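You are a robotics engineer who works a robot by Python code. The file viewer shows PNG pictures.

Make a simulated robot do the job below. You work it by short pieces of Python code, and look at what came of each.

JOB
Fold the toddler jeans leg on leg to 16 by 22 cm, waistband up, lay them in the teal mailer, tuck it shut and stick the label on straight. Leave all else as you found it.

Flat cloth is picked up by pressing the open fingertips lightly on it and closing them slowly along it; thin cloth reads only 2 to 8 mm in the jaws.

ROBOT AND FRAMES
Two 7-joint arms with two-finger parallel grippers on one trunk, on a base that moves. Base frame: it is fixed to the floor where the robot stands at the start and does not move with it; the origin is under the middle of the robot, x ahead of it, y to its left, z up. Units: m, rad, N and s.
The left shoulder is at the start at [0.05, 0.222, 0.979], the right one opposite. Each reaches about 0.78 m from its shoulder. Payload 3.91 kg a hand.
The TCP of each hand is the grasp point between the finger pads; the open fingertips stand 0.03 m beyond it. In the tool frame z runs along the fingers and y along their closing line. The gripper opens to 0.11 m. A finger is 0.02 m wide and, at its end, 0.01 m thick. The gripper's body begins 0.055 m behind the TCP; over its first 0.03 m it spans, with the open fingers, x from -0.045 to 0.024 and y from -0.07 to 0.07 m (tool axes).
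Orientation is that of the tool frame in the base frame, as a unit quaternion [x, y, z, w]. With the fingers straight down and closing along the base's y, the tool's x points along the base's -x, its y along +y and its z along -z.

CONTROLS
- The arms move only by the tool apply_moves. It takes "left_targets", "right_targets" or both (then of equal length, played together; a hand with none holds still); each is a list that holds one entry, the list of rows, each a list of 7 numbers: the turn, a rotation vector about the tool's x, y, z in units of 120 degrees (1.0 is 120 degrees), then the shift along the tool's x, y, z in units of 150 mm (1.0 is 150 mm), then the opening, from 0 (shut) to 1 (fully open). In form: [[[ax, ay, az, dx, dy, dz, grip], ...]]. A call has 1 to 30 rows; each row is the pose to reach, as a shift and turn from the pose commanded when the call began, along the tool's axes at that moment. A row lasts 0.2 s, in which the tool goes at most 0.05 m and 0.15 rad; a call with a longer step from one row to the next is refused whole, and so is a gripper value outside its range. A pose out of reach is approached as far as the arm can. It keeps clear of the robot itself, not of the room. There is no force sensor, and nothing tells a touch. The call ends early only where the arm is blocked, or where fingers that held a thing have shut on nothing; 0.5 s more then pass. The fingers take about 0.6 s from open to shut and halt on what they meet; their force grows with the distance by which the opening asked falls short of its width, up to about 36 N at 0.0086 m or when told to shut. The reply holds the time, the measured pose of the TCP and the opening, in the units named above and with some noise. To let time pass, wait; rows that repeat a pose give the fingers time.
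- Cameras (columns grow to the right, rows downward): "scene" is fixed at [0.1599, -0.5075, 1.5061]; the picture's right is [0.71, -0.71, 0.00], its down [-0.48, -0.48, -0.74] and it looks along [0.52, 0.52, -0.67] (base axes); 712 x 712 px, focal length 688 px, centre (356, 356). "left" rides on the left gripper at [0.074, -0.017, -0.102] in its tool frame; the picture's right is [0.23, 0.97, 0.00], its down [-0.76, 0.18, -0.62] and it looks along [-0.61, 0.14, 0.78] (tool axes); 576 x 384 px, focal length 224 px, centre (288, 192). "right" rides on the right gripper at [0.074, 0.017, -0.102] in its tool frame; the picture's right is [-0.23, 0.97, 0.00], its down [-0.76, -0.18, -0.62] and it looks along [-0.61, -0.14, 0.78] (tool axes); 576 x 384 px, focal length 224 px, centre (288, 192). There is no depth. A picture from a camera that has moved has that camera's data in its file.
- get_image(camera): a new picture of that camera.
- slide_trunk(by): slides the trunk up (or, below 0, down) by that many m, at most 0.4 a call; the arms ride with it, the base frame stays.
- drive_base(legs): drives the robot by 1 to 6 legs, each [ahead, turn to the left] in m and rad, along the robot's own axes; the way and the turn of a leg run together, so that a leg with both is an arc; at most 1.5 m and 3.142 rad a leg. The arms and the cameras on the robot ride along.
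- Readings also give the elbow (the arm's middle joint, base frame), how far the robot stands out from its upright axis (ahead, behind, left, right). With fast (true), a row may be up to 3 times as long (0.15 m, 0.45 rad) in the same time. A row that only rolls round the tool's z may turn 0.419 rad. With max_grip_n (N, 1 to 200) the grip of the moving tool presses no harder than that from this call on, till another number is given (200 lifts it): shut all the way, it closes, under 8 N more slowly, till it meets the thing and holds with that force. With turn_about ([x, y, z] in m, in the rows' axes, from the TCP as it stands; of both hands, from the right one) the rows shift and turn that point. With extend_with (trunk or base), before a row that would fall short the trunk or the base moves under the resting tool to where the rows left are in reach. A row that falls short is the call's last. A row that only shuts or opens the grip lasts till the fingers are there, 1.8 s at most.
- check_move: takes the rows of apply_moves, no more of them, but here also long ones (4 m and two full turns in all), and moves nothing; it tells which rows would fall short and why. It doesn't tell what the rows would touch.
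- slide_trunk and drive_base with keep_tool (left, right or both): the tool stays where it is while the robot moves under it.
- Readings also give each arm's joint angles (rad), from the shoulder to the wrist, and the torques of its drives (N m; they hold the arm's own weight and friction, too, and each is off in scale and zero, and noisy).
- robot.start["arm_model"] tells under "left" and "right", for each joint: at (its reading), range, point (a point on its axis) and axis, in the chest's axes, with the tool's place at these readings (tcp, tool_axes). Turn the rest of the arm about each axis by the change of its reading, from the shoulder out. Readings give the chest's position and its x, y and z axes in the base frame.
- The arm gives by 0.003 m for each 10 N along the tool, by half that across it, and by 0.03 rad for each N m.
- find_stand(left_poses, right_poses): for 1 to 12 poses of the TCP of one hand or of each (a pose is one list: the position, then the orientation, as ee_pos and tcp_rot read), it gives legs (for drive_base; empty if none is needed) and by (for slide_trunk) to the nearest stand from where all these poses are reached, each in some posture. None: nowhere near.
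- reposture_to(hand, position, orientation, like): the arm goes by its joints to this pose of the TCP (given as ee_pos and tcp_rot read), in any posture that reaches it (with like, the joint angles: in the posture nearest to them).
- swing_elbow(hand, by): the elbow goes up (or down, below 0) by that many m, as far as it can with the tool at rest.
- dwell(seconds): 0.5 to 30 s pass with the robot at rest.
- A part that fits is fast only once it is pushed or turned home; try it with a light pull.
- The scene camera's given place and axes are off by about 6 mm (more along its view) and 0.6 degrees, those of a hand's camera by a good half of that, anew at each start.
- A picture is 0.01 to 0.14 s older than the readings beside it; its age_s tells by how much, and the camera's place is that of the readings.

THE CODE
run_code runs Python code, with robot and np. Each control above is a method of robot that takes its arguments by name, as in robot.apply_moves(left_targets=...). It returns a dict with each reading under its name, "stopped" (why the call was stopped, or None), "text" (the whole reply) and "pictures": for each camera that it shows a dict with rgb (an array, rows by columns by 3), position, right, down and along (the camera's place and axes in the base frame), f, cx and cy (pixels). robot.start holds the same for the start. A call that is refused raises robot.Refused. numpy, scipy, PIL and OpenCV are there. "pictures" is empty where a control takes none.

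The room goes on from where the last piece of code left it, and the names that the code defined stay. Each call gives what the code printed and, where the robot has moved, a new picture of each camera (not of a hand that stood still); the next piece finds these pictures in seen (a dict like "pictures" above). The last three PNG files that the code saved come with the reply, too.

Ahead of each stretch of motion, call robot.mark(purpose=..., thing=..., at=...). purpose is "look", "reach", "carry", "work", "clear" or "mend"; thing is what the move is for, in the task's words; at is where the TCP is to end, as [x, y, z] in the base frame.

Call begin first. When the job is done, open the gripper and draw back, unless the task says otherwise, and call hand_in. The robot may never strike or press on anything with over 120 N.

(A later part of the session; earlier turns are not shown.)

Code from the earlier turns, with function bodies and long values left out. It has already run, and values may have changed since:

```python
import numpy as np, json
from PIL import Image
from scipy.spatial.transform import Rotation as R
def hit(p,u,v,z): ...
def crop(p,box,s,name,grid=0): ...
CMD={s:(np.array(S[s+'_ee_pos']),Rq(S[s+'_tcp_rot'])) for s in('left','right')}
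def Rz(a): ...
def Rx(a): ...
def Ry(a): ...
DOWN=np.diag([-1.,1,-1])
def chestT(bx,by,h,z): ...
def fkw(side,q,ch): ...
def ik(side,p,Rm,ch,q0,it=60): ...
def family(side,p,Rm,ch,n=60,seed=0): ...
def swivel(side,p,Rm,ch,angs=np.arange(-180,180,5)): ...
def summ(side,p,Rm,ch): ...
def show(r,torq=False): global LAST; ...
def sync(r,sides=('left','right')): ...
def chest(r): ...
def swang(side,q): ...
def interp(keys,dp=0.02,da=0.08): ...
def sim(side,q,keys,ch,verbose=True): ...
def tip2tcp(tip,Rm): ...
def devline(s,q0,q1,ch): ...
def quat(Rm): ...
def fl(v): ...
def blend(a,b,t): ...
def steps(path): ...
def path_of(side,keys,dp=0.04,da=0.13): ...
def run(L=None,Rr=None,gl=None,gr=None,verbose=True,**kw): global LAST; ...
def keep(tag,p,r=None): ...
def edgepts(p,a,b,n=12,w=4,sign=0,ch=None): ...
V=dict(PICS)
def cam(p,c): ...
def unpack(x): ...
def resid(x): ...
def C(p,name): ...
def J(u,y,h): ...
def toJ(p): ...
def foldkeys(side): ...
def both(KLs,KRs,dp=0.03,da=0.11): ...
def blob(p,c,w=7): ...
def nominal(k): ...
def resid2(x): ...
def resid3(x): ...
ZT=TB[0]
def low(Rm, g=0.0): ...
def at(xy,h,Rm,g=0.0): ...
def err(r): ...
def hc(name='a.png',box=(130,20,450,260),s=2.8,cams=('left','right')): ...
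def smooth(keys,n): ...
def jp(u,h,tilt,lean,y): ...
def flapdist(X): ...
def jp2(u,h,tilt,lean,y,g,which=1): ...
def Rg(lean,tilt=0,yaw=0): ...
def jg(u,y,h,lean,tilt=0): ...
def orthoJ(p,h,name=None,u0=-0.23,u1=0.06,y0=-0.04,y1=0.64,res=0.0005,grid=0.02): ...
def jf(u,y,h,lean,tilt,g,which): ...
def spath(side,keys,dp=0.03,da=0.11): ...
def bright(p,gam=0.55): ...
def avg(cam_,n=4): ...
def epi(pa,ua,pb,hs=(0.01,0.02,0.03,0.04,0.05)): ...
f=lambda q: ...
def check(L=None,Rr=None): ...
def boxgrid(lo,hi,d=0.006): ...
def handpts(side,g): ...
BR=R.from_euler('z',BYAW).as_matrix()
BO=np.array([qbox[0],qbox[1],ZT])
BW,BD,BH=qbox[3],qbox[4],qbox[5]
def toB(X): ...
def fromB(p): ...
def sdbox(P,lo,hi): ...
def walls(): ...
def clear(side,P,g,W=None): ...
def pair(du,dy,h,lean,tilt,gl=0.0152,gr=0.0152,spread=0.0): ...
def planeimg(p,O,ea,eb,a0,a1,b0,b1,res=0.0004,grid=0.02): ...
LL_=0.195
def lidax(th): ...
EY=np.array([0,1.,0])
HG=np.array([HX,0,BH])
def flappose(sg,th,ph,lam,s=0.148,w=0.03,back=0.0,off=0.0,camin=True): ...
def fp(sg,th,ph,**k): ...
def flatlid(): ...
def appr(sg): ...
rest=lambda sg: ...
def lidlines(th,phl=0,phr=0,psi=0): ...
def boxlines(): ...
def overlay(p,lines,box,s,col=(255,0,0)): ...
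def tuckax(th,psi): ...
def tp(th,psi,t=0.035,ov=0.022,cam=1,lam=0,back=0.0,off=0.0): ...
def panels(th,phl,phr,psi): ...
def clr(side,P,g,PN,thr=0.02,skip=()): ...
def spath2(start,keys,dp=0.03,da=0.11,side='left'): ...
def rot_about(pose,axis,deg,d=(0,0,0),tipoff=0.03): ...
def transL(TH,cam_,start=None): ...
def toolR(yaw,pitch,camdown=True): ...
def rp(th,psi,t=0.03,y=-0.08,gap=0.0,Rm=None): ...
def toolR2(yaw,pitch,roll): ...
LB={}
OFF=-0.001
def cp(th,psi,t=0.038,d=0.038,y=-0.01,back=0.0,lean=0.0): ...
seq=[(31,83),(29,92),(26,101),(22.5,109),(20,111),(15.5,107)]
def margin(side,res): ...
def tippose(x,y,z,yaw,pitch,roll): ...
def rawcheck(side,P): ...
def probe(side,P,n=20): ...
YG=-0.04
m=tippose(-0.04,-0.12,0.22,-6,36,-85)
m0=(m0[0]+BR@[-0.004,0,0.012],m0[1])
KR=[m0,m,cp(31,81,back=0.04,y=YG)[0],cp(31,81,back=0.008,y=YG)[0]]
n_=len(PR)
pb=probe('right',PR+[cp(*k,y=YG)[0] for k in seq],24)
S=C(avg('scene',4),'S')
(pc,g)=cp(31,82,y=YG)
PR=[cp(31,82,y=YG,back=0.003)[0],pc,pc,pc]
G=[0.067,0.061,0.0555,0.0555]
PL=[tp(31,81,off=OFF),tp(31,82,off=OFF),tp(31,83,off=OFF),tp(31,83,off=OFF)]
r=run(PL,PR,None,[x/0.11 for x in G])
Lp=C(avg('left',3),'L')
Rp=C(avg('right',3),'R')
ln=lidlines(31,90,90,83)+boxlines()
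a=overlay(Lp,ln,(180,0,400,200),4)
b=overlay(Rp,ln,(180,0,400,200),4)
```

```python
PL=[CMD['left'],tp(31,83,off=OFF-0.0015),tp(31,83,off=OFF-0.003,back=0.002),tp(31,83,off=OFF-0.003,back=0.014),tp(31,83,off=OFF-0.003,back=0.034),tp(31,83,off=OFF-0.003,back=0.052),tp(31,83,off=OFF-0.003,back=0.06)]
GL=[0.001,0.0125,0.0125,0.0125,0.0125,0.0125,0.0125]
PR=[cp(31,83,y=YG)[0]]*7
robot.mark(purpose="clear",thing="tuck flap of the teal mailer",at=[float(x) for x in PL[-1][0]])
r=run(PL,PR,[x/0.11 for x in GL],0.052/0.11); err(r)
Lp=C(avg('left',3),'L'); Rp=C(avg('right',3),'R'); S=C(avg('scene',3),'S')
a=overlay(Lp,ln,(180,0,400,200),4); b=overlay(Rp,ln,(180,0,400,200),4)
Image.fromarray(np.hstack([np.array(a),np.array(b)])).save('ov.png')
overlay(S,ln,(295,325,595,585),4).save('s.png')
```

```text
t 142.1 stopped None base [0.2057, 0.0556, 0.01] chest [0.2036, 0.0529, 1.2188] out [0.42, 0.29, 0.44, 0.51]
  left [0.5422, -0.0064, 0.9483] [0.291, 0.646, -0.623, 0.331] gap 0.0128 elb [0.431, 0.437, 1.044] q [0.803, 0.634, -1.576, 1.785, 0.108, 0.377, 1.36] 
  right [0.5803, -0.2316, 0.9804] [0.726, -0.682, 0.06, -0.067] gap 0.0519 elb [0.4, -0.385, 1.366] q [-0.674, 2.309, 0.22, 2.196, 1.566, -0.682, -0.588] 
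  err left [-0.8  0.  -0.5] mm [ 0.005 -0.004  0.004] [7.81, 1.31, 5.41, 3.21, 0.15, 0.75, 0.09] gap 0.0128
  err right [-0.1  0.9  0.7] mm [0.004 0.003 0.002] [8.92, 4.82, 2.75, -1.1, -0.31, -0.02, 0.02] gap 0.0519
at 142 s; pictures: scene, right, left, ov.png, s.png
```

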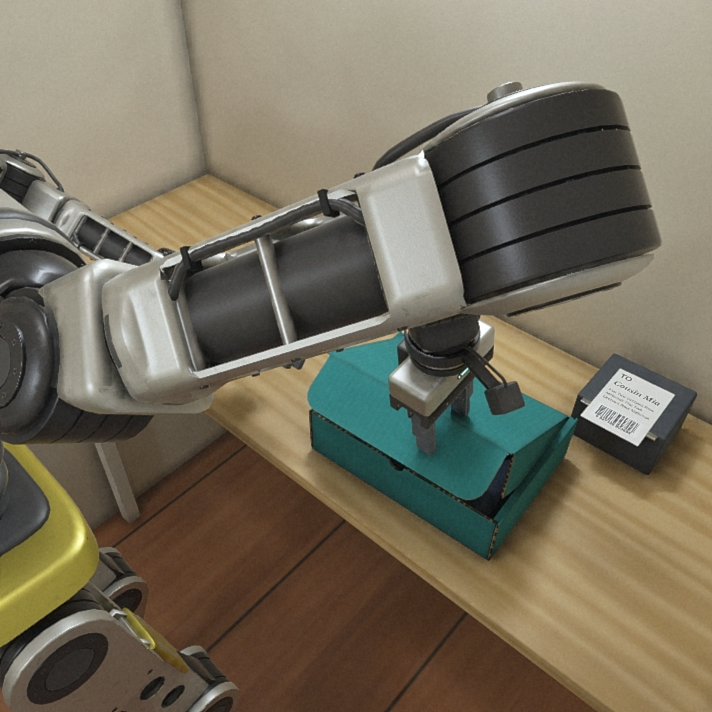

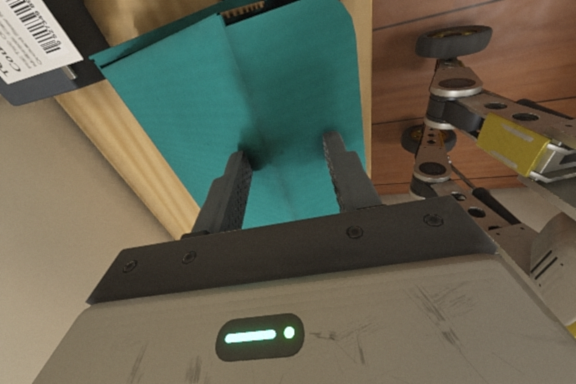

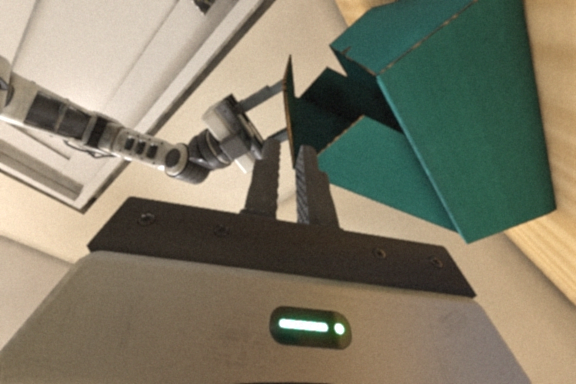

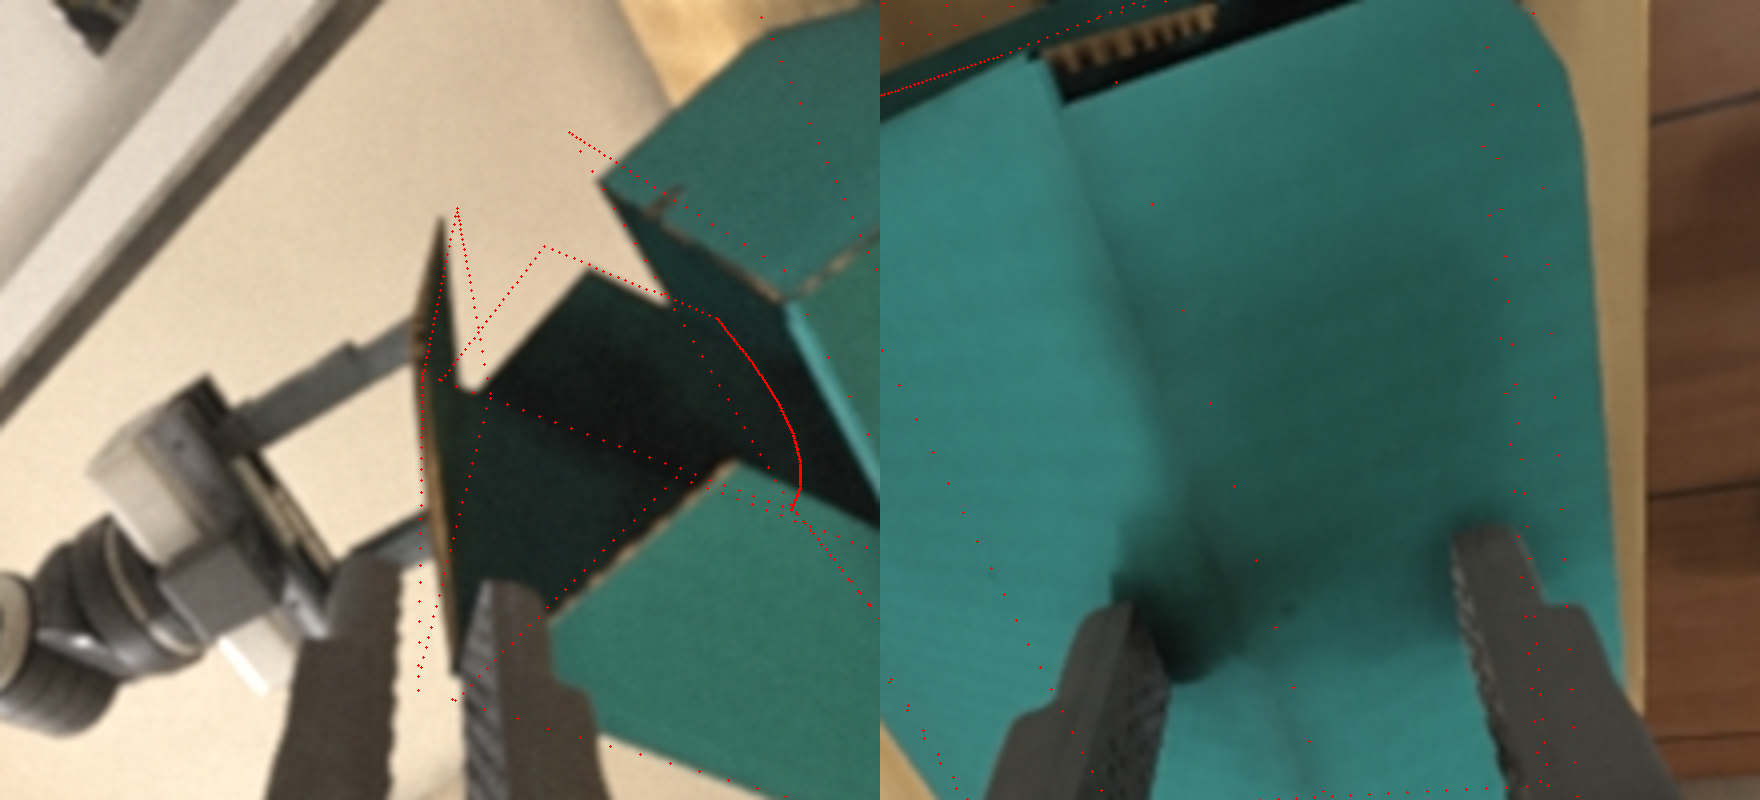

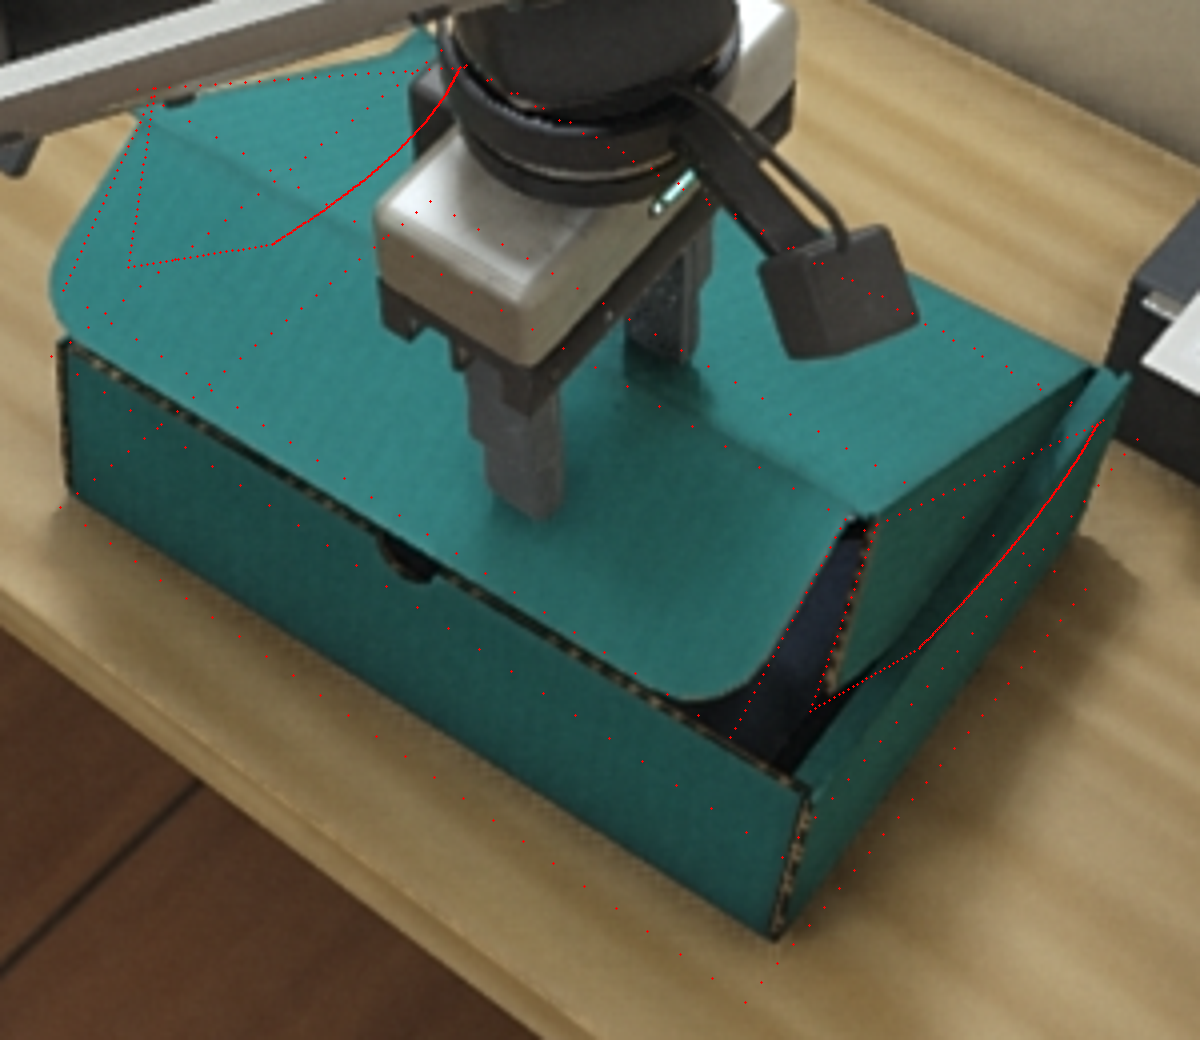

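```python
V['Sh'],V['Lh'],V['Rh']=S,Lp,Rp
BO0,BR0=BO.copy(),BR.copy()
def spx(X,Y): return 295+X/4,325+Y/4
old={'frb':(752,995,0),'frt':(788,845,BH),'flt':(55,358,BH),'flb':(62,505,0),'brt':(1145,428,BH)}
new={'frb':(776,940,0),'frt':(811,787,BH),'flt':(60,342,BH),'flb':(66,490,0),'brt':(1131,375,BH)}
A=np.array([toB(hit(V['Sg'],*spx(*old[k][:2]),ZT+old[k][2])) for k in old]); B_=np.array([toB(hit(S,*spx(*new[k][:2]),ZT+new[k][2])) for k in old])
print(A.round(4),B_.round(4))
def rigid(A,B):
    a=A[:,:2]-A[:,:2].mean(0); b=B[:,:2]-B[:,:2].mean(0); th=np.arctan2((a[:,0]*b[:,1]-a[:,1]*b[:,0]).sum(),(a*b).sum())
    Q=np.array([[np.cos(th),-np.sin(th)],[np.sin(th),np.cos(th)]]); t=B[:,:2].mean(0)-Q@A[:,:2].mean(0); return th,t,np.abs(A[:,:2]@Q.T+t-B[:,:2]).max()
th_,t_,e_=rigid(A,B_); print(np.degrees(th_),t_,e_)
BO=BO0+BR0@np.r_[t_,0]; BR=BR0@Rz(np.degrees(th_))
ims=[]
for th,psi in((27,62),):
    ln=lidlines(th,90,90,psi)+boxlines()
    a=overlay(Lp,ln,(200,0,576,260),3); a.save('ov.png'); overlay(S,ln,(295,325,595,585),4).save('s.png')
    overlay(Rp,ln,(60,0,400,230),3).save('ovr.png')
for k in('fl','fr','barL'): print(k,toB(LB[k]).round(4))
```

```text
[[-0.0962 -0.1372  0.    ]
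 [-0.0951 -0.1363  0.0747]
 [-0.0992  0.136   0.0747]
 [-0.0982  0.1378  0.    ]
 [ 0.1051 -0.1368  0.0747]] [[-0.0766 -0.1325  0.    ]
 [-0.0753 -0.1309  0.0747]
 [-0.0932  0.1396  0.0747]
 [-0.0926  0.1413  0.    ]
 [ 0.1223 -0.1228  0.0747]]
2.7517856266078606 [0.0123 0.0089] 0.0014616664936269036
fl [ 0.1095 -0.1367  0.0763]
fr [ 0.106  -0.2134  0.0761]
barL [ 0.1387 -0.1254  0.074 ]
at 142 s; pictures: ov.png, s.png, ovr.png
```

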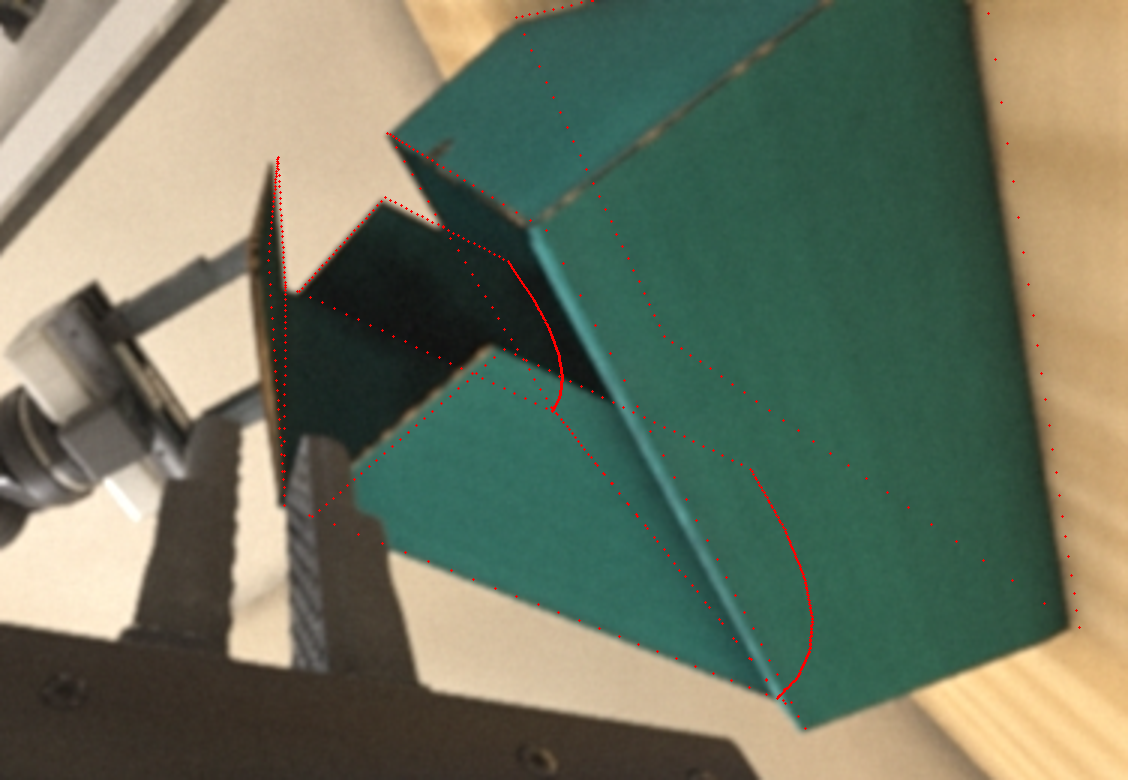

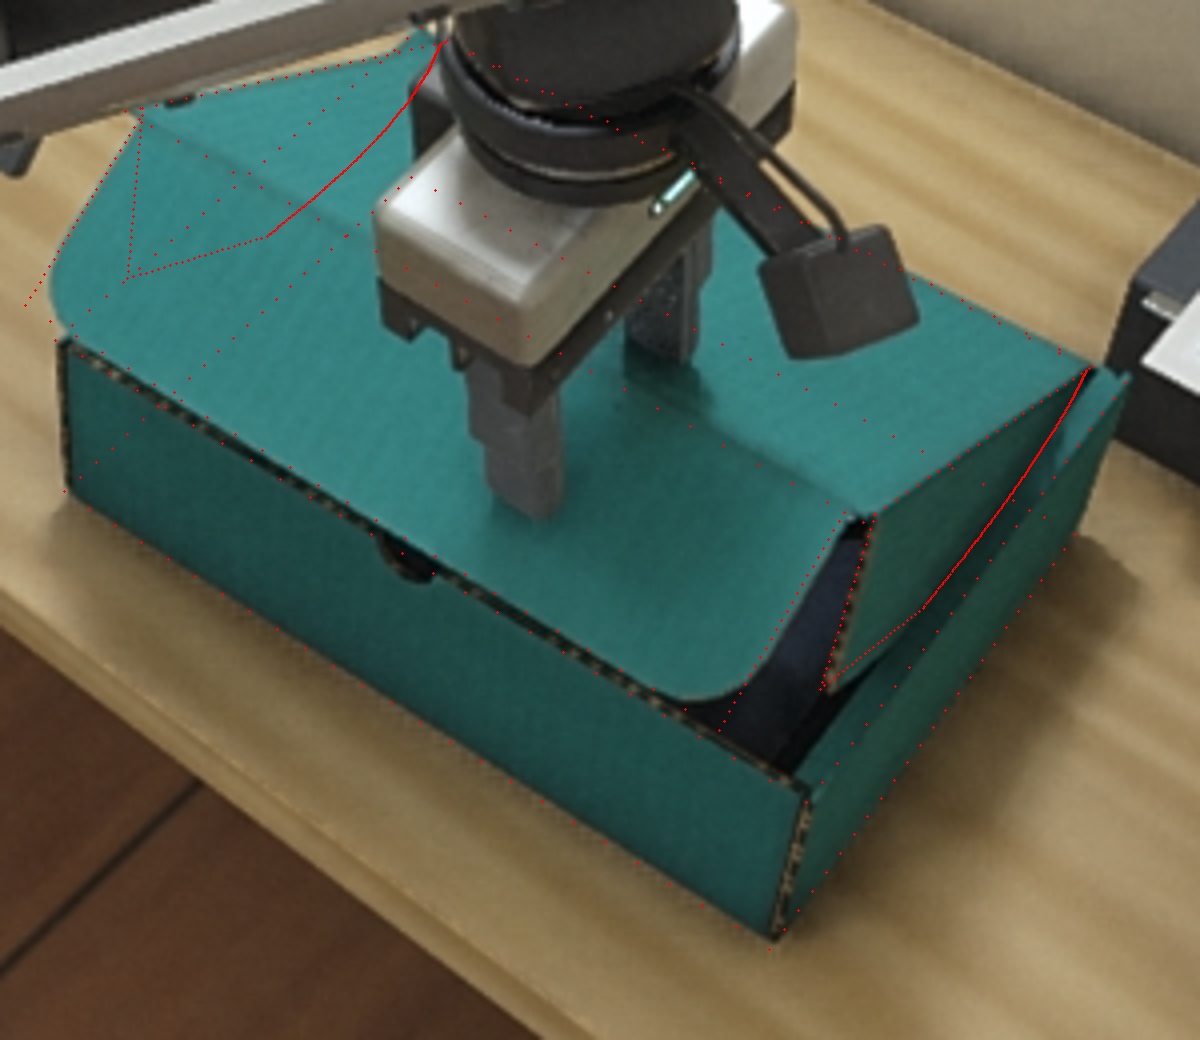

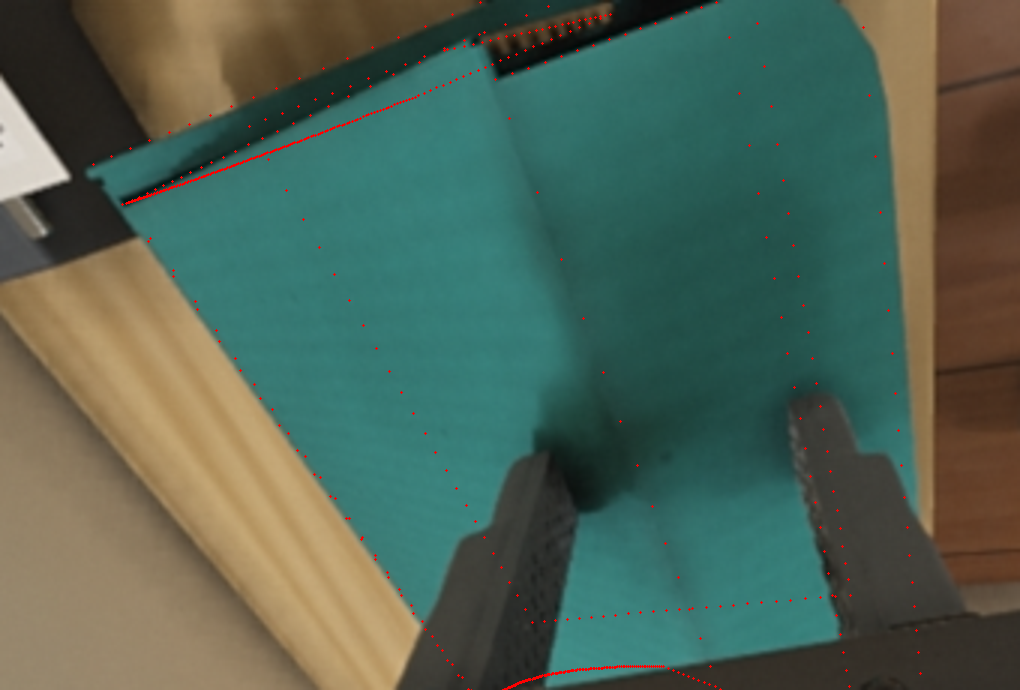

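```python
BO1,BR1=BO.copy(),BR.copy()
def tuckline(th,psi,T=0.067):
    u,n=lidax(th); et,en=tuckax(th,psi); Cr=HG+u*LL_; rr=0.02
    o=[(0,0.12)]+[(T-rr+rr*np.sin(a),0.12-rr+rr*np.cos(a)) for a in np.linspace(0,np.pi/2,5)]
    o=o+[(t,-y) for t,y in o[::-1]]
    return [fromB(np.array([Cr+et*t+EY*y for t,y in o]))]
def model(th,psi): return lidlines(th,90,90,psi)[:3]+tuckline(th,psi)+boxlines()
ims=[np.array(overlay(Lp,model(th,psi),(265,35,385,185),5)) for th,psi in((27,56),(26.5,54),(26.5,52))]
Image.fromarray(np.hstack(ims)).save('ov.png')
overlay(S,model(26.5,54),(295,325,595,585),4).save('s.png')
p,Rm=CMD['right']
for sg in(1,-1):
    X=toB(p+Rm@np.array([0,sg*0.026,0.03])); u,n=lidax(26.5); et,en=tuckax(26.5,54); d=X-(HG+u*LL_)
    print(X.round(4),'tuck t,off',round(d@et,4),round(-d@en,4),'lid d,off',round(-d@u,4),round(-d@n,4))
```

```text
[-0.105  -0.044   0.1468] tuck t,off 0.032 -0.0002 lid d,off -0.0187 -0.026
[-0.0539 -0.0464  0.1563] tuck t,off -0.0176 -0.0154 lid d,off 0.0228 0.0052
at 142 s; pictures: ov.png, s.png
```

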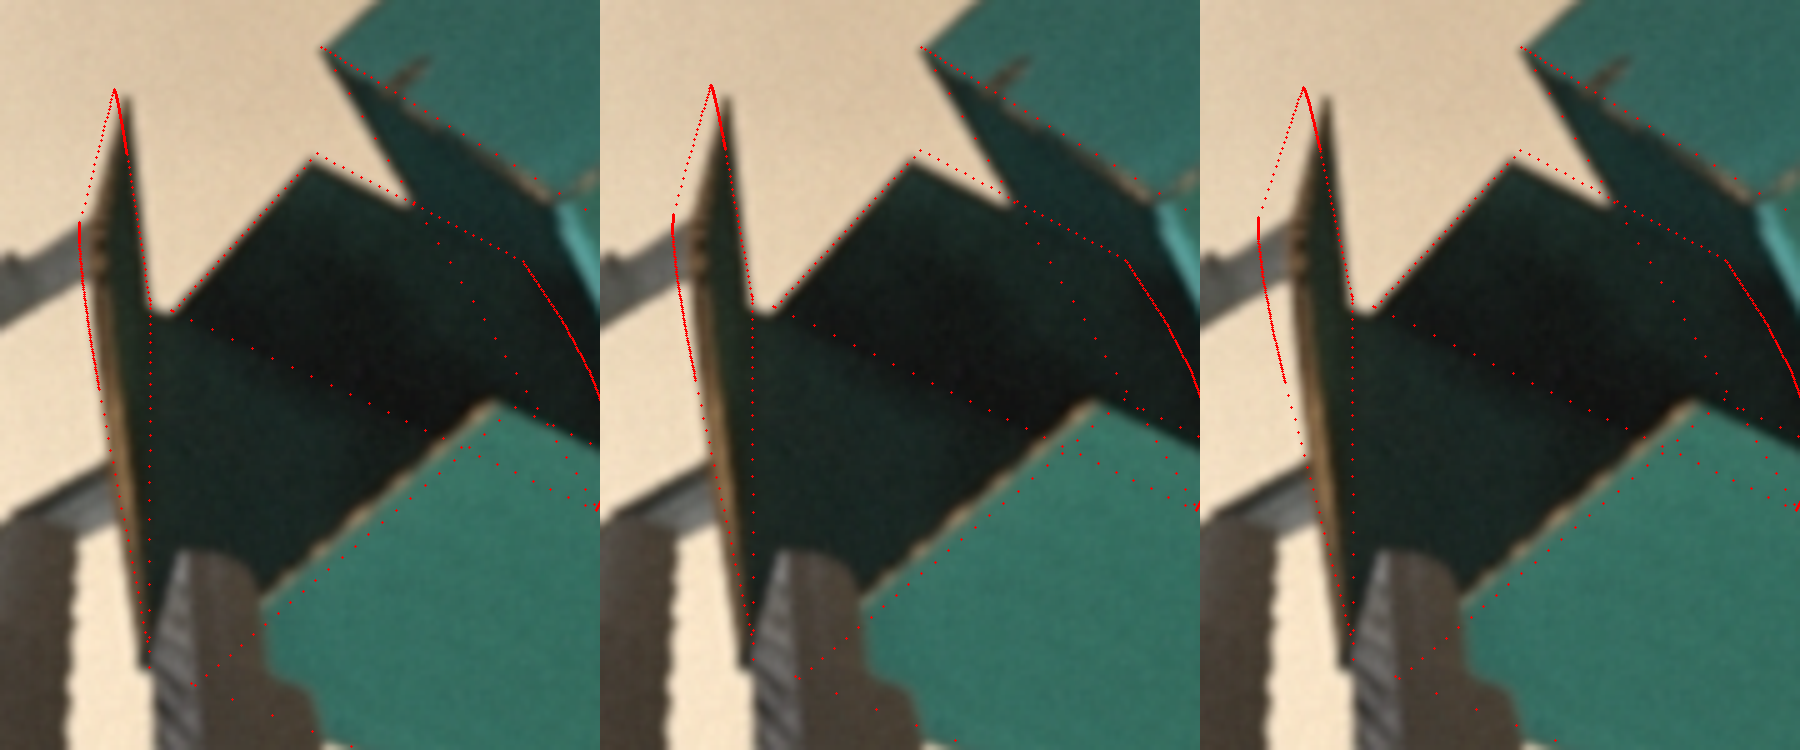

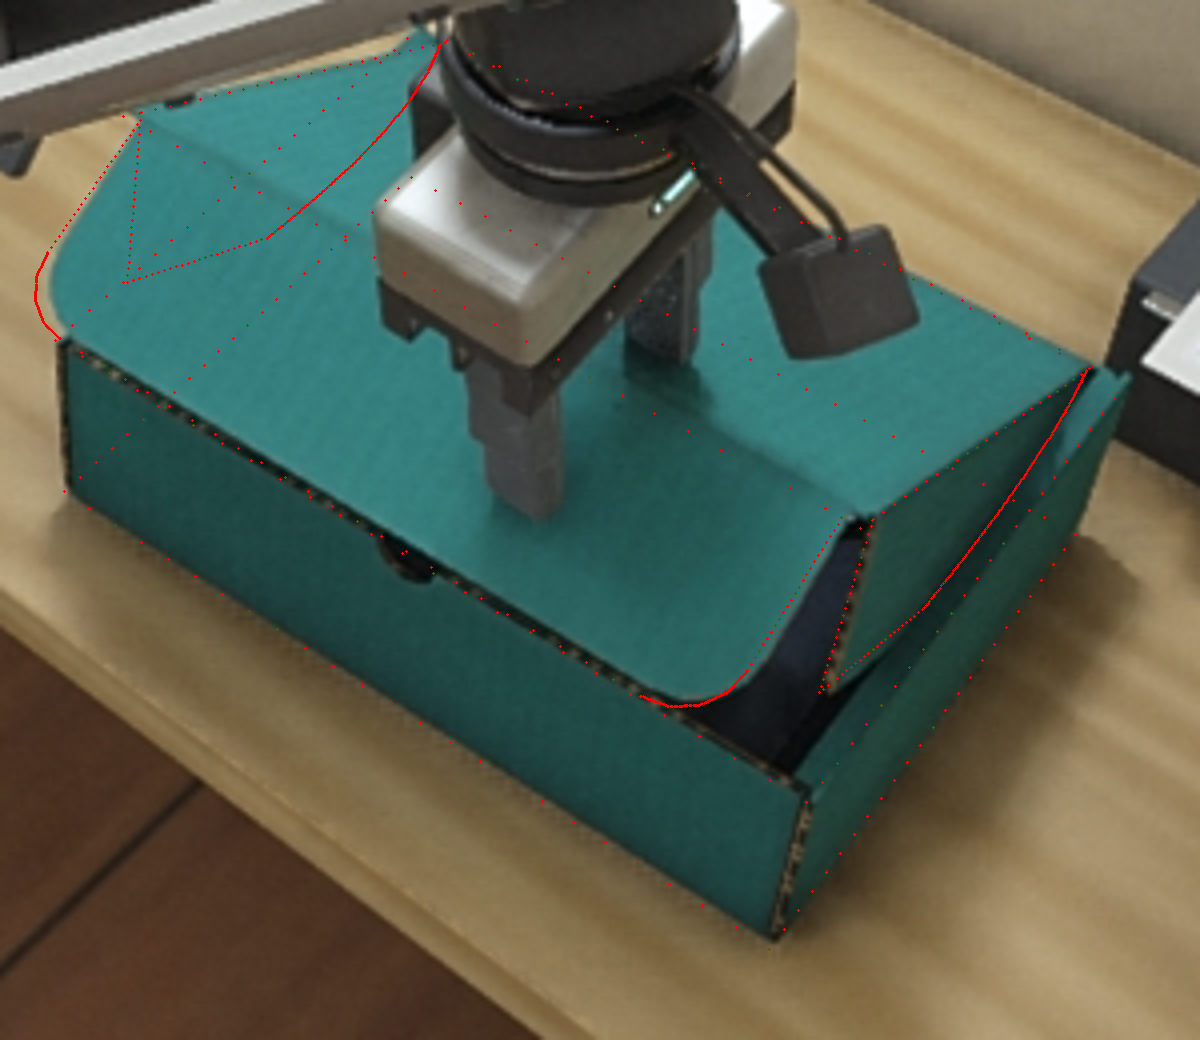

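```python
BOT=BO0+BR0@np.array([-0.004,0.009,0]); 
def setbox(k):
    global BO,BR
    BO=BO1+(BOT-BO1)*k; BR=BR0@Rz(np.degrees(th_)*(1-min(1,k*2.0)))
setbox(0)
TIP=np.array([[0.006*sx+0.004*sx*np.sin(a),sy*(0.008+0.0015*np.sin(b)),0.0245+0.004*np.cos(a)+0.0015*np.cos(b)-0.0005] for sx in(1,-1) for sy in(1,-1) for a in np.linspace(0,np.pi/2,6) for b in np.linspace(0,np.pi/2,3)])
th0,ps0=27.2,58.5; TP=0.032; YP=0.035
qL0=np.array(r['left_joint angles']); qR0=np.array(r['right_joint angles']); ch=chest(r)
Rl=CMD['left'][1]
opts={}
for yaw,pitch in((-45,28),(-55,22)):
    # minimal rotation from the present orientation
    z=toolR(yaw,pitch)[:,2]; ax=np.cross(Rl[:,2],z); Q=R.from_rotvec(ax/np.linalg.norm(ax)*np.arccos(Rl[:,2]@z)).as_matrix(); R1=Q@Rl
    for roll in(0,-35,35):
        RL=R1@Rz(roll); setbox(0)
        c=rp(th0,ps0,TP,YP,0,RL); pre=rp(th0,ps0,TP,YP,0.015,RL)
        m=blend(CMD['left'],pre,0.5); m=(m[0]+BR@[-0.03,0.0,0.02],m[1])
        PL=spath('left',[m,pre,c]); print('---',yaw,pitch,roll,len(PL),'cam',(BR.T@RL[:,0]).round(2))
        clr('left',PL[:-1],0.0,panels(th0,90,90,ps0),0.02)
        setbox(1); E=[rp(t,p,TP,YP,0,RL) for t,p in((22.5,109),(15,106))]
        clr('left',E,0.0,[panels(22.5,90,90,109),panels(15,90,90,106)],0.02)
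        q,res=sim('left',qL0,[CMD['left']]+PL+E,ch,verbose=False); print('  ',q.round(2),margin('left',res),rawcheck('left',PL[::2]+E)[:150])
        opts[(yaw,pitch,roll)]=RL
setbox(0)
```

```text
--- -45 28 0 10 cam [-0.6 -0.  -0.8]
 clr left {'tuck': (0.0135, 'f+', 8)}
 clr left {'front': (0.0024, 'f+', 1), 'tuck': (-0.0007, 'f+', 0)}
   [ 0.41 -0.03 -1.45  1.72 -0.44 -1.08  1.42] [1.56 0.29 1.   0.37 2.42 0.71 1.58] every row is in reach
--- -45 28 -35 11 cam [-0.78 -0.45 -0.44]
 clr left {'tuck': (0.0145, 'f+', 9)}
 clr left {'front': (0.0052, 'f+', 1), 'lid': (0.0147, 'f-', 1), 'tuck': (-0.0015, 'f-', 0)}
   [ 0.05 -0.13 -1.14  1.73 -0.53 -0.9   1.62] [1.2  0.18 1.01 0.39 2.33 0.87 1.38] every row is in reach
--- -45 28 35 11 cam [-0.21  0.45 -0.87]
 clr left {'tuck': (0.0136, 'f+', 9)}
 clr left {'front': (0.0017, 'f+', 1), 'lid': (0.0194, 'f+', 1), 'tuck': (-0.0015, 'f+', 1)}
   [ 0.74 -0.03 -1.75  1.73 -0.31 -1.2   1.18] [1.89 0.3  0.82 0.37 2.56 0.63 1.65] every row is in reach
--- -55 22 0 8 cam [-0.61 -0.   -0.79]
 clr left {'tuck': (0.0137, 'f+', 6)}
 clr left {'front': (0.0024, 'f+', 1), 'lid': (0.0123, 'body', 1), 'tuck': (-0.0006, 'f+', 0), 'flL': (0.0144, 'body', 1)}
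   [ 0.4   0.09 -1.4   1.76 -0.36 -0.76  1.38] [1.55 0.45 1.   0.42 2.5  1.01 1.62] every row is in reach
--- -55 22 -35 10 cam [-0.85 -0.36 -0.38]
 clr left {'tuck': (0.0143, 'f+', 8)}
 clr left {'front': (0.0107, 'f+', 1), 'lid': (0.0134, 'f-', 1), 'tuck': (-0.0014, 'f+', 0)}
   [ 0.13 -0.   -1.14  1.76 -0.26 -0.68  1.55] [1.29 0.34 1.   0.42 2.61 1.08 1.45] every row is in reach
--- -55 22 35 10 cam [-0.14  0.35 -0.92]
 clr left {'tuck': (0.0136, 'f+', 8)}
 clr left {'front': (0.0012, 'f+', 1), 'lid': (0.0077, 'body', 1), 'tuck': (-0.0015, 'f+', 1), 'flL': (0.0154, 'body', 1)}
   [ 0.67  0.12 -1.67  1.76 -0.4  -0.85  1.15] [1.82 0.46 0.89 0.41 2.46 0.95 1.65] every row is in reach
at 142 s; pictures: scene
```

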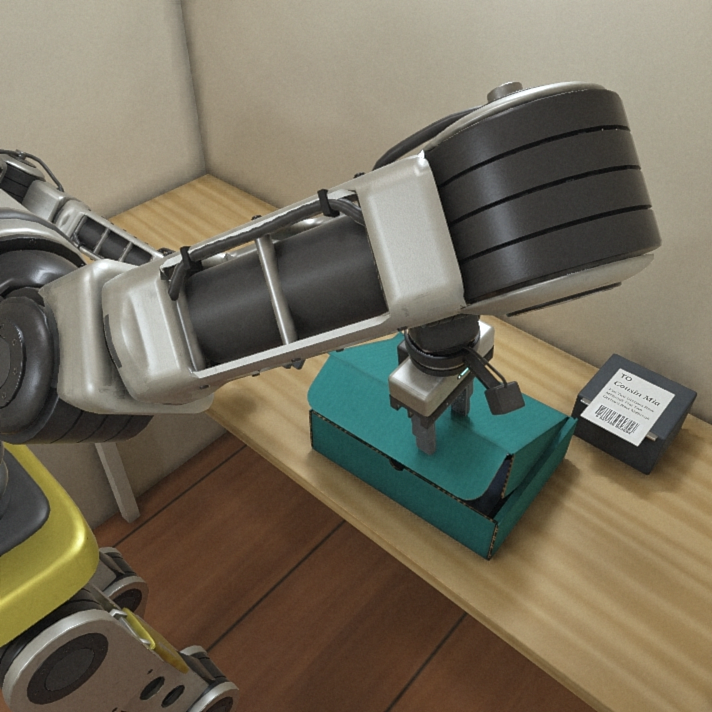

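```python
RL=opts[(-45,28,-35)]
def lp(th,psi,t=None,gap=0.0,y=None):
    k=np.clip((psi-th-31)/60,0,1); Rm=BR1@Ry(10-18*k)@BR1.T@RL
    return rp(th,psi,(0.033-0.003*k) if t is None else t,YP if y is None else y,gap,Rm)
def brace(dx=0.0,z=0.045,y=0.02):
    Rm=BR@DOWN; return fromB([BD/2+0.01+dx,y,z+0.03]),Rm
setbox(0)
c=lp(th0,ps0,gap=0.0005); pre=lp(th0,ps0,gap=0.013)
m=blend(CMD['left'],pre,0.5); m=(m[0]+BR@[-0.035,0.0,0.025],m[1])
PL=spath('left',[m,pre,c],0.028,0.12)
clr('left',PL[:-1],0.0125,panels(th0,90,90,ps0),0.03)
p,Rm=CMD['right']; up=(p+[0.004,0,0.028],Rm)
b0=brace(0.016,0.105); m=blend(up,b0,0.5); m=(m[0]+[0,0,0.025],m[1])
PR=spath('right',[up,m,b0,brace(0.013,0.062),brace(0.008,0.046)],0.03,0.13)
GRr=list(np.interp(np.arange(len(PR)),[0,1,8],[0.052,0.055,0.085]))
clr('right',PR,GRr,panels(th0,90,90,ps0),0.03)
q,res=sim('right',qR0,[CMD['right']]+PR,ch,verbose=False); print(len(PL),len(PR),q.round(2),margin('right',res),res[-1][1][3].round(3))
nL=len(PL); PLf=PL+[PL[-1]]*len(PR); PRf=[CMD['right']]*nL+PR; GRf=[0.052]*nL+GRr
GLf=[0.0125,0.006]+[0.0]*(len(PLf)-2)
d=min(np.linalg.norm((a[0]+np.vstack(list(handpts('left',0).values()))[::7]@a[1].T)[:,None]-(b[0]+np.vstack(list(handpts('right',g).values()))[::7]@b[1].T)[None],axis=2).min() for a,b,g in zip(PLf,PRf,GRf)); print('hand-hand',d)
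print(check(PLf,PRf))
```

```text
clr left {'lid': (0.024, 'f+', 0), 'tuck': (0.0082, 'f+', 10), 'flL': (0.0258, 'f+', 0)}
 clr right {'back': (0.008, 'f+', 17), 'lid': (0.0041, 'f+', 4), 'tuck': (0.0051, 'f+', 4)}
12 18 [-1.11  2.54  0.5   1.64  2.   -0.55  0.57] [0.04 0.02 1.84 0.31 0.83 1.   2.34] [ 0.49  -0.326  1.316]
hand-hand 0.054124805133495976
check: right hand would fall short: row 23, 24, 25, 26, 27, 28, 29, 30 (row 23: joint 1, 2 at its end (1 is at the shoulder); short by 0.015 m and 0.087 rad; another posture of the arm reaches the last pose; with extend_with the robot looks for a place from which the rows are in reach)
False
at 142 s; pictures: scene
```

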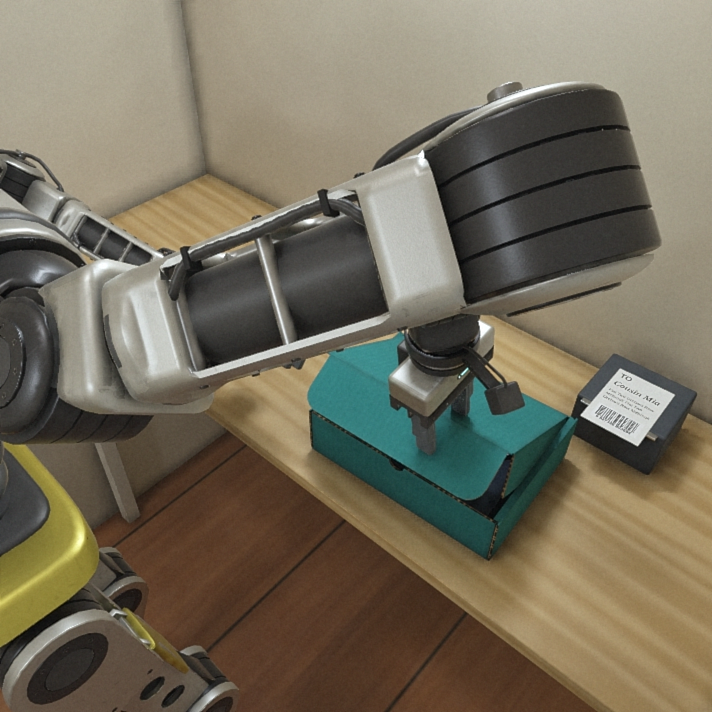

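```python
p,Rm=CMD['right']
for upv in([0.01,-0.02,0.06],[0.0,-0.06,0.06]):
  up=(p+upv,Rm); qU,res=sim('right',qR0,[CMD['right'],up],ch,verbose=False); print('up',upv,qU.round(2),margin('right',res))
  for zend in(0.17,):
    end=brace(0.016,zend)
    for an,q,e in swivel('right',*end,ch,np.arange(40,101,20)):
        if q[5]<0 and q[1]<1.57:
            Q=[qU+(q-qU)*k for k in np.linspace(0,1,21)]; P=[fkw('right',x,ch)[:2] for x in Q]
            tips=np.array([toB(a+b[:,2]*0.03) for a,b in P])
            a_,b_=P[0][0],P[-1][0]; dl=max(np.linalg.norm(np.cross(x[0]-a_,(b_-a_)/np.linalg.norm(b_-a_))) for x in P)
            print(an,q.round(2),'elb',e.round(3),'dev %.3f'%dl,'minz %.3f'%tips[:,2].min(),'mid',tips[[5,10,15]].round(2).tolist()); clr('right',P,0.06,panels(th0,90,90,ps0),0.06)
```

```text
up [0.01, -0.02, 0.06] [-0.45  2.23  0.2   2.16  1.79 -0.85 -0.83] [0.51 0.27 2.35 0.32 1.07 1.15 2.17]
40 [ 1.11  0.29 -0.65  1.04  0.75 -1.92  0.29] elb [ 0.522 -0.239  1.105] dev 0.199 minz 0.107 mid [[-0.04, -0.22, 0.23], [-0.03, -0.25, 0.16], [0.05, -0.14, 0.11]]
 clr right {'Rwall': (0.0308, 'f-', 16), 'back': (0.0362, 'f-', 16), 'lid': (0.0032, 'f+', 15), 'tuck': (0.0476, 'f+', 0), 'flR': (0.0079, 'f+', 14)}
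60 [ 1.24  0.4  -1.    1.04  1.08 -1.78  0.4 ] elb [ 0.526 -0.268  1.139] dev 0.180 minz 0.101 mid [[-0.06, -0.22, 0.22], [-0.03, -0.23, 0.14], [0.05, -0.11, 0.1]]
 clr right {'Rwall': (0.0201, 'f-', 15), 'back': (0.031, 'f-', 16), 'lid': (-0.0014, 'f+', 14), 'tuck': (0.0476, 'f+', 0), 'flR': (0.0006, 'f+', 13)}
80 [ 1.42  0.47 -1.38  1.04  1.39 -1.61  0.46] elb [ 0.529 -0.283  1.181] dev 0.165 minz 0.091 mid [[-0.07, -0.21, 0.21], [-0.04, -0.2, 0.12], [0.04, -0.08, 0.09]]
 clr right {'Rwall': (0.0045, 'f-', 14), 'back': (0.028, 'f-', 16), 'lid': (-0.0015, 'f+', 12), 'tuck': (0.0317, 'body', 12), 'flR': (-0.0015, 'f+', 12)}
100 [ 1.61  0.47 -1.77  1.04  1.69 -1.43  0.46] elb [ 0.531 -0.283  1.225] dev 0.151 minz 0.080 mid [[-0.07, -0.2, 0.19], [-0.04, -0.16, 0.1], [0.04, -0.04, 0.08]]
 clr right {'front': (0.0528, 'f+', 10), 'Rwall': (-0.0017, 'f-', 12), 'back': (0.0211, 'f-', 17), 'lid': (-0.0015, 'f+', 11), 'tuck': (0.0123, 'f+', 10), 'flR': (-0.0015, 'f+', 10)}
up [0.0, -0.06, 0.06] [-0.3   2.13  0.04  2.14  1.78 -0.89 -0.97] [0.52 0.28 2.37 0.32 1.08 1.11 2.03]
40 [ 1.11  0.29 -0.65  1.04  0.75 -1.92  0.29] elb [ 0.522 -0.239  1.105] dev 0.160 minz 0.110 mid [[-0.05, -0.22, 0.21], [-0.02, -0.23, 0.14], [0.06, -0.13, 0.11]]
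 clr right {'Rwall': (0.034, 'f-', 16), 'back': (0.0367, 'f-', 16), 'lid': (-0.0002, 'f+', 14), 'tuck': (0.0534, 'f+', 1), 'flR': (0.0013, 'f+', 14)}
60 [ 1.24  0.4  -1.    1.04  1.08 -1.78  0.4 ] elb [ 0.526 -0.268  1.139] dev 0.144 minz 0.102 mid [[-0.07, -0.21, 0.2], [-0.03, -0.2, 0.13], [0.05, -0.1, 0.1]]
 clr right {'Rwall': (0.0201, 'f-', 15), 'back': (0.0309, 'f-', 16), 'lid': (-0.0015, 'f+', 13), 'tuck': (0.0429, 'body', 12), 'flR': (-0.0003, 'f+', 13)}
80 [ 1.42  0.47 -1.38  1.04  1.39 -1.61  0.46] elb [ 0.529 -0.283  1.181] dev 0.133 minz 0.092 mid [[-0.08, -0.2, 0.19], [-0.03, -0.17, 0.11], [0.05, -0.07, 0.1]]
 clr right {'front': (0.0597, 'f+', 10), 'Rwall': (0.0044, 'f-', 14), 'back': (0.0261, 'f-', 16), 'lid': (-0.0015, 'f+', 12), 'tuck': (0.025, 'f+', 10), 'flR': (-0.0015, 'f-', 14)}
100 [ 1.61  0.47 -1.77  1.04  1.69 -1.43  0.46] elb [ 0.531 -0.283  1.225] dev 0.127 minz 0.080 mid [[-0.08, -0.19, 0.17], [-0.04, -0.13, 0.1], [0.04, -0.03, 0.09]]
 clr right {'front': (0.0459, 'f+', 9), 'Rwall': (-0.0027, 'f-', 12), 'back': (0.0224, 'f-', 17), 'lid': (-0.0015, 'f+', 11), 'tuck': (0.0032, 'f+', 10), 'flR': (-0.0015, 'f+', 9)}
at 142 s; pictures: none, as the robot has not moved
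```

```python
p,Rm=CMD['right']; up=(p+[0.008,-0.02,0.05],Rm); qU,res=sim('right',qR0,[CMD['right'],up],ch,verbose=False)
for (x,y,z) in((-0.03,-0.05,0.21),(0.02,-0.03,0.21),(0.02,-0.06,0.19),(0.06,-0.01,0.20),(0.06,-0.01,0.23)):
  for yaw in(0,-40):
    end=(fromB([x,y,z+0.03]),BR@Rz(yaw)@DOWN)
    for an,q,e in swivel('right',*end,ch,np.array([55,65,75])):
        if q[5]<0 and q[1]<1.57:
            Q=[qU+(q-qU)*k for k in np.linspace(0,1,21)]; P=[fkw('right',x_,ch)[:2] for x_ in Q]
            tips=np.array([toB(a+b[:,2]*0.03) for a,b in P])
            a_,b_=P[0][0],P[-1][0]; dl=max(np.linalg.norm(np.cross(x_[0]-a_,(b_-a_)/np.linalg.norm(b_-a_))) for x_ in P)
            if yaw==0: print((x,y,z),an,q.round(2),'dev %.3f'%dl,'minz %.3f'%tips[:,2].min(),'mid',tips[[5,10,15]].round(2).tolist(),end=' '); clr('right',P,0.06,panels(th0,90,90,ps0),0.04)
```

```text
(-0.03, -0.05, 0.21) 65 [ 1.    0.94 -0.79  1.85  1.32 -1.94  0.63] dev 0.091 minz 0.181 mid [[-0.09, -0.15, 0.22], [-0.1, -0.16, 0.2], [-0.07, -0.12, 0.18]]  clr right {'lid': (0.0179, 'f-', 16), 'tuck': (0.018, 'f+', 15), 'flR': (0.0217, 'f-', 16)}
(-0.03, -0.05, 0.21) 75 [ 1.19  1.02 -1.06  1.85  1.43 -1.8   0.66] dev 0.090 minz 0.179 mid [[-0.09, -0.16, 0.22], [-0.1, -0.16, 0.19], [-0.07, -0.11, 0.18]]  clr right {'lid': (0.0124, 'f-', 16), 'tuck': (0.015, 'f-', 16), 'flR': (0.0175, 'f-', 16)}
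(0.02, -0.03, 0.21) 65 [ 1.14  0.8  -0.92  1.64  1.28 -1.91  0.6 ] dev 0.110 minz 0.165 mid [[-0.08, -0.17, 0.22], [-0.08, -0.18, 0.18], [-0.04, -0.12, 0.17]]  clr right {'lid': (0.003, 'f+', 13), 'tuck': (0.0037, 'f+', 13), 'flR': (0.0107, 'f+', 13)}
(0.02, -0.03, 0.21) 75 [ 1.3   0.86 -1.16  1.64  1.41 -1.78  0.63] dev 0.106 minz 0.162 mid [[-0.09, -0.17, 0.22], [-0.08, -0.17, 0.18], [-0.04, -0.1, 0.16]]  clr right {'lid': (0.0016, 'f+', 13), 'tuck': (0.0028, 'f+', 13), 'flR': (0.0117, 'f-', 15)}
(0.02, -0.06, 0.19) 65 [ 1.08  0.85 -0.89  1.6   1.25 -1.86  0.5 ] dev 0.132 minz 0.157 mid [[-0.08, -0.18, 0.22], [-0.08, -0.2, 0.18], [-0.04, -0.14, 0.16]]  clr right {'lid': (-0.0006, 'f+', 14), 'tuck': (0.0077, 'f+', 14), 'flR': (0.0013, 'f+', 14)}
(0.02, -0.06, 0.19) 75 [ 1.24  0.91 -1.14  1.6   1.38 -1.74  0.53] dev 0.129 minz 0.154 mid [[-0.08, -0.18, 0.22], [-0.08, -0.19, 0.18], [-0.04, -0.13, 0.15]]  clr right {'lid': (-0.0014, 'f+', 13), 'tuck': (0.0009, 'f+', 13), 'flR': (0.0022, 'f+', 13)}
(0.06, -0.01, 0.2) 55 [ 1.1   0.6  -0.8   1.45  1.09 -1.97  0.5 ] dev 0.134 minz 0.146 mid [[-0.07, -0.19, 0.22], [-0.06, -0.2, 0.17], [-0.0, -0.12, 0.15]]  clr right {'lid': (-0.0013, 'f+', 13), 'tuck': (0.0223, 'f+', 12), 'flR': (0.0002, 'f+', 13)}
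(0.06, -0.01, 0.2) 65 [ 1.21  0.67 -1.    1.45  1.24 -1.86  0.55] dev 0.128 minz 0.144 mid [[-0.07, -0.18, 0.22], [-0.06, -0.19, 0.17], [-0.01, -0.11, 0.15]]  clr right {'lid': (-0.0008, 'f+', 13), 'tuck': (0.0144, 'f+', 12), 'flR': (0.001, 'f+', 12)}
(0.06, -0.01, 0.2) 75 [ 1.34  0.72 -1.22  1.45  1.38 -1.75  0.58] dev 0.122 minz 0.141 mid [[-0.08, -0.18, 0.21], [-0.07, -0.18, 0.16], [-0.01, -0.1, 0.14]]  clr right {'lid': (-0.0015, 'f+', 13), 'tuck': (0.0096, 'f+', 12), 'flR': (-0.0012, 'f+', 12)}
(0.06, -0.01, 0.23) 65 [ 1.28  0.67 -1.    1.44  1.28 -1.91  0.56] dev 0.126 minz 0.161 mid [[-0.07, -0.18, 0.22], [-0.06, -0.19, 0.18], [-0.0, -0.11, 0.16]]  clr right {'lid': (0.0085, 'f+', 12), 'tuck': (0.0167, 'f+', 12), 'flR': (0.0099, 'f+', 12)}
(0.06, -0.01, 0.23) 75 [ 1.41  0.72 -1.22  1.44  1.42 -1.79  0.59] dev 0.119 minz 0.158 mid [[-0.08, -0.18, 0.22], [-0.06, -0.18, 0.17], [-0.0, -0.09, 0.16]]  clr right {'lid': (0.005, 'f+', 11), 'tuck': (0.0102, 'f+', 11), 'flR': (0.0075, 'f+', 12)}
at 142 s; pictures: none, as the robot has not moved
```

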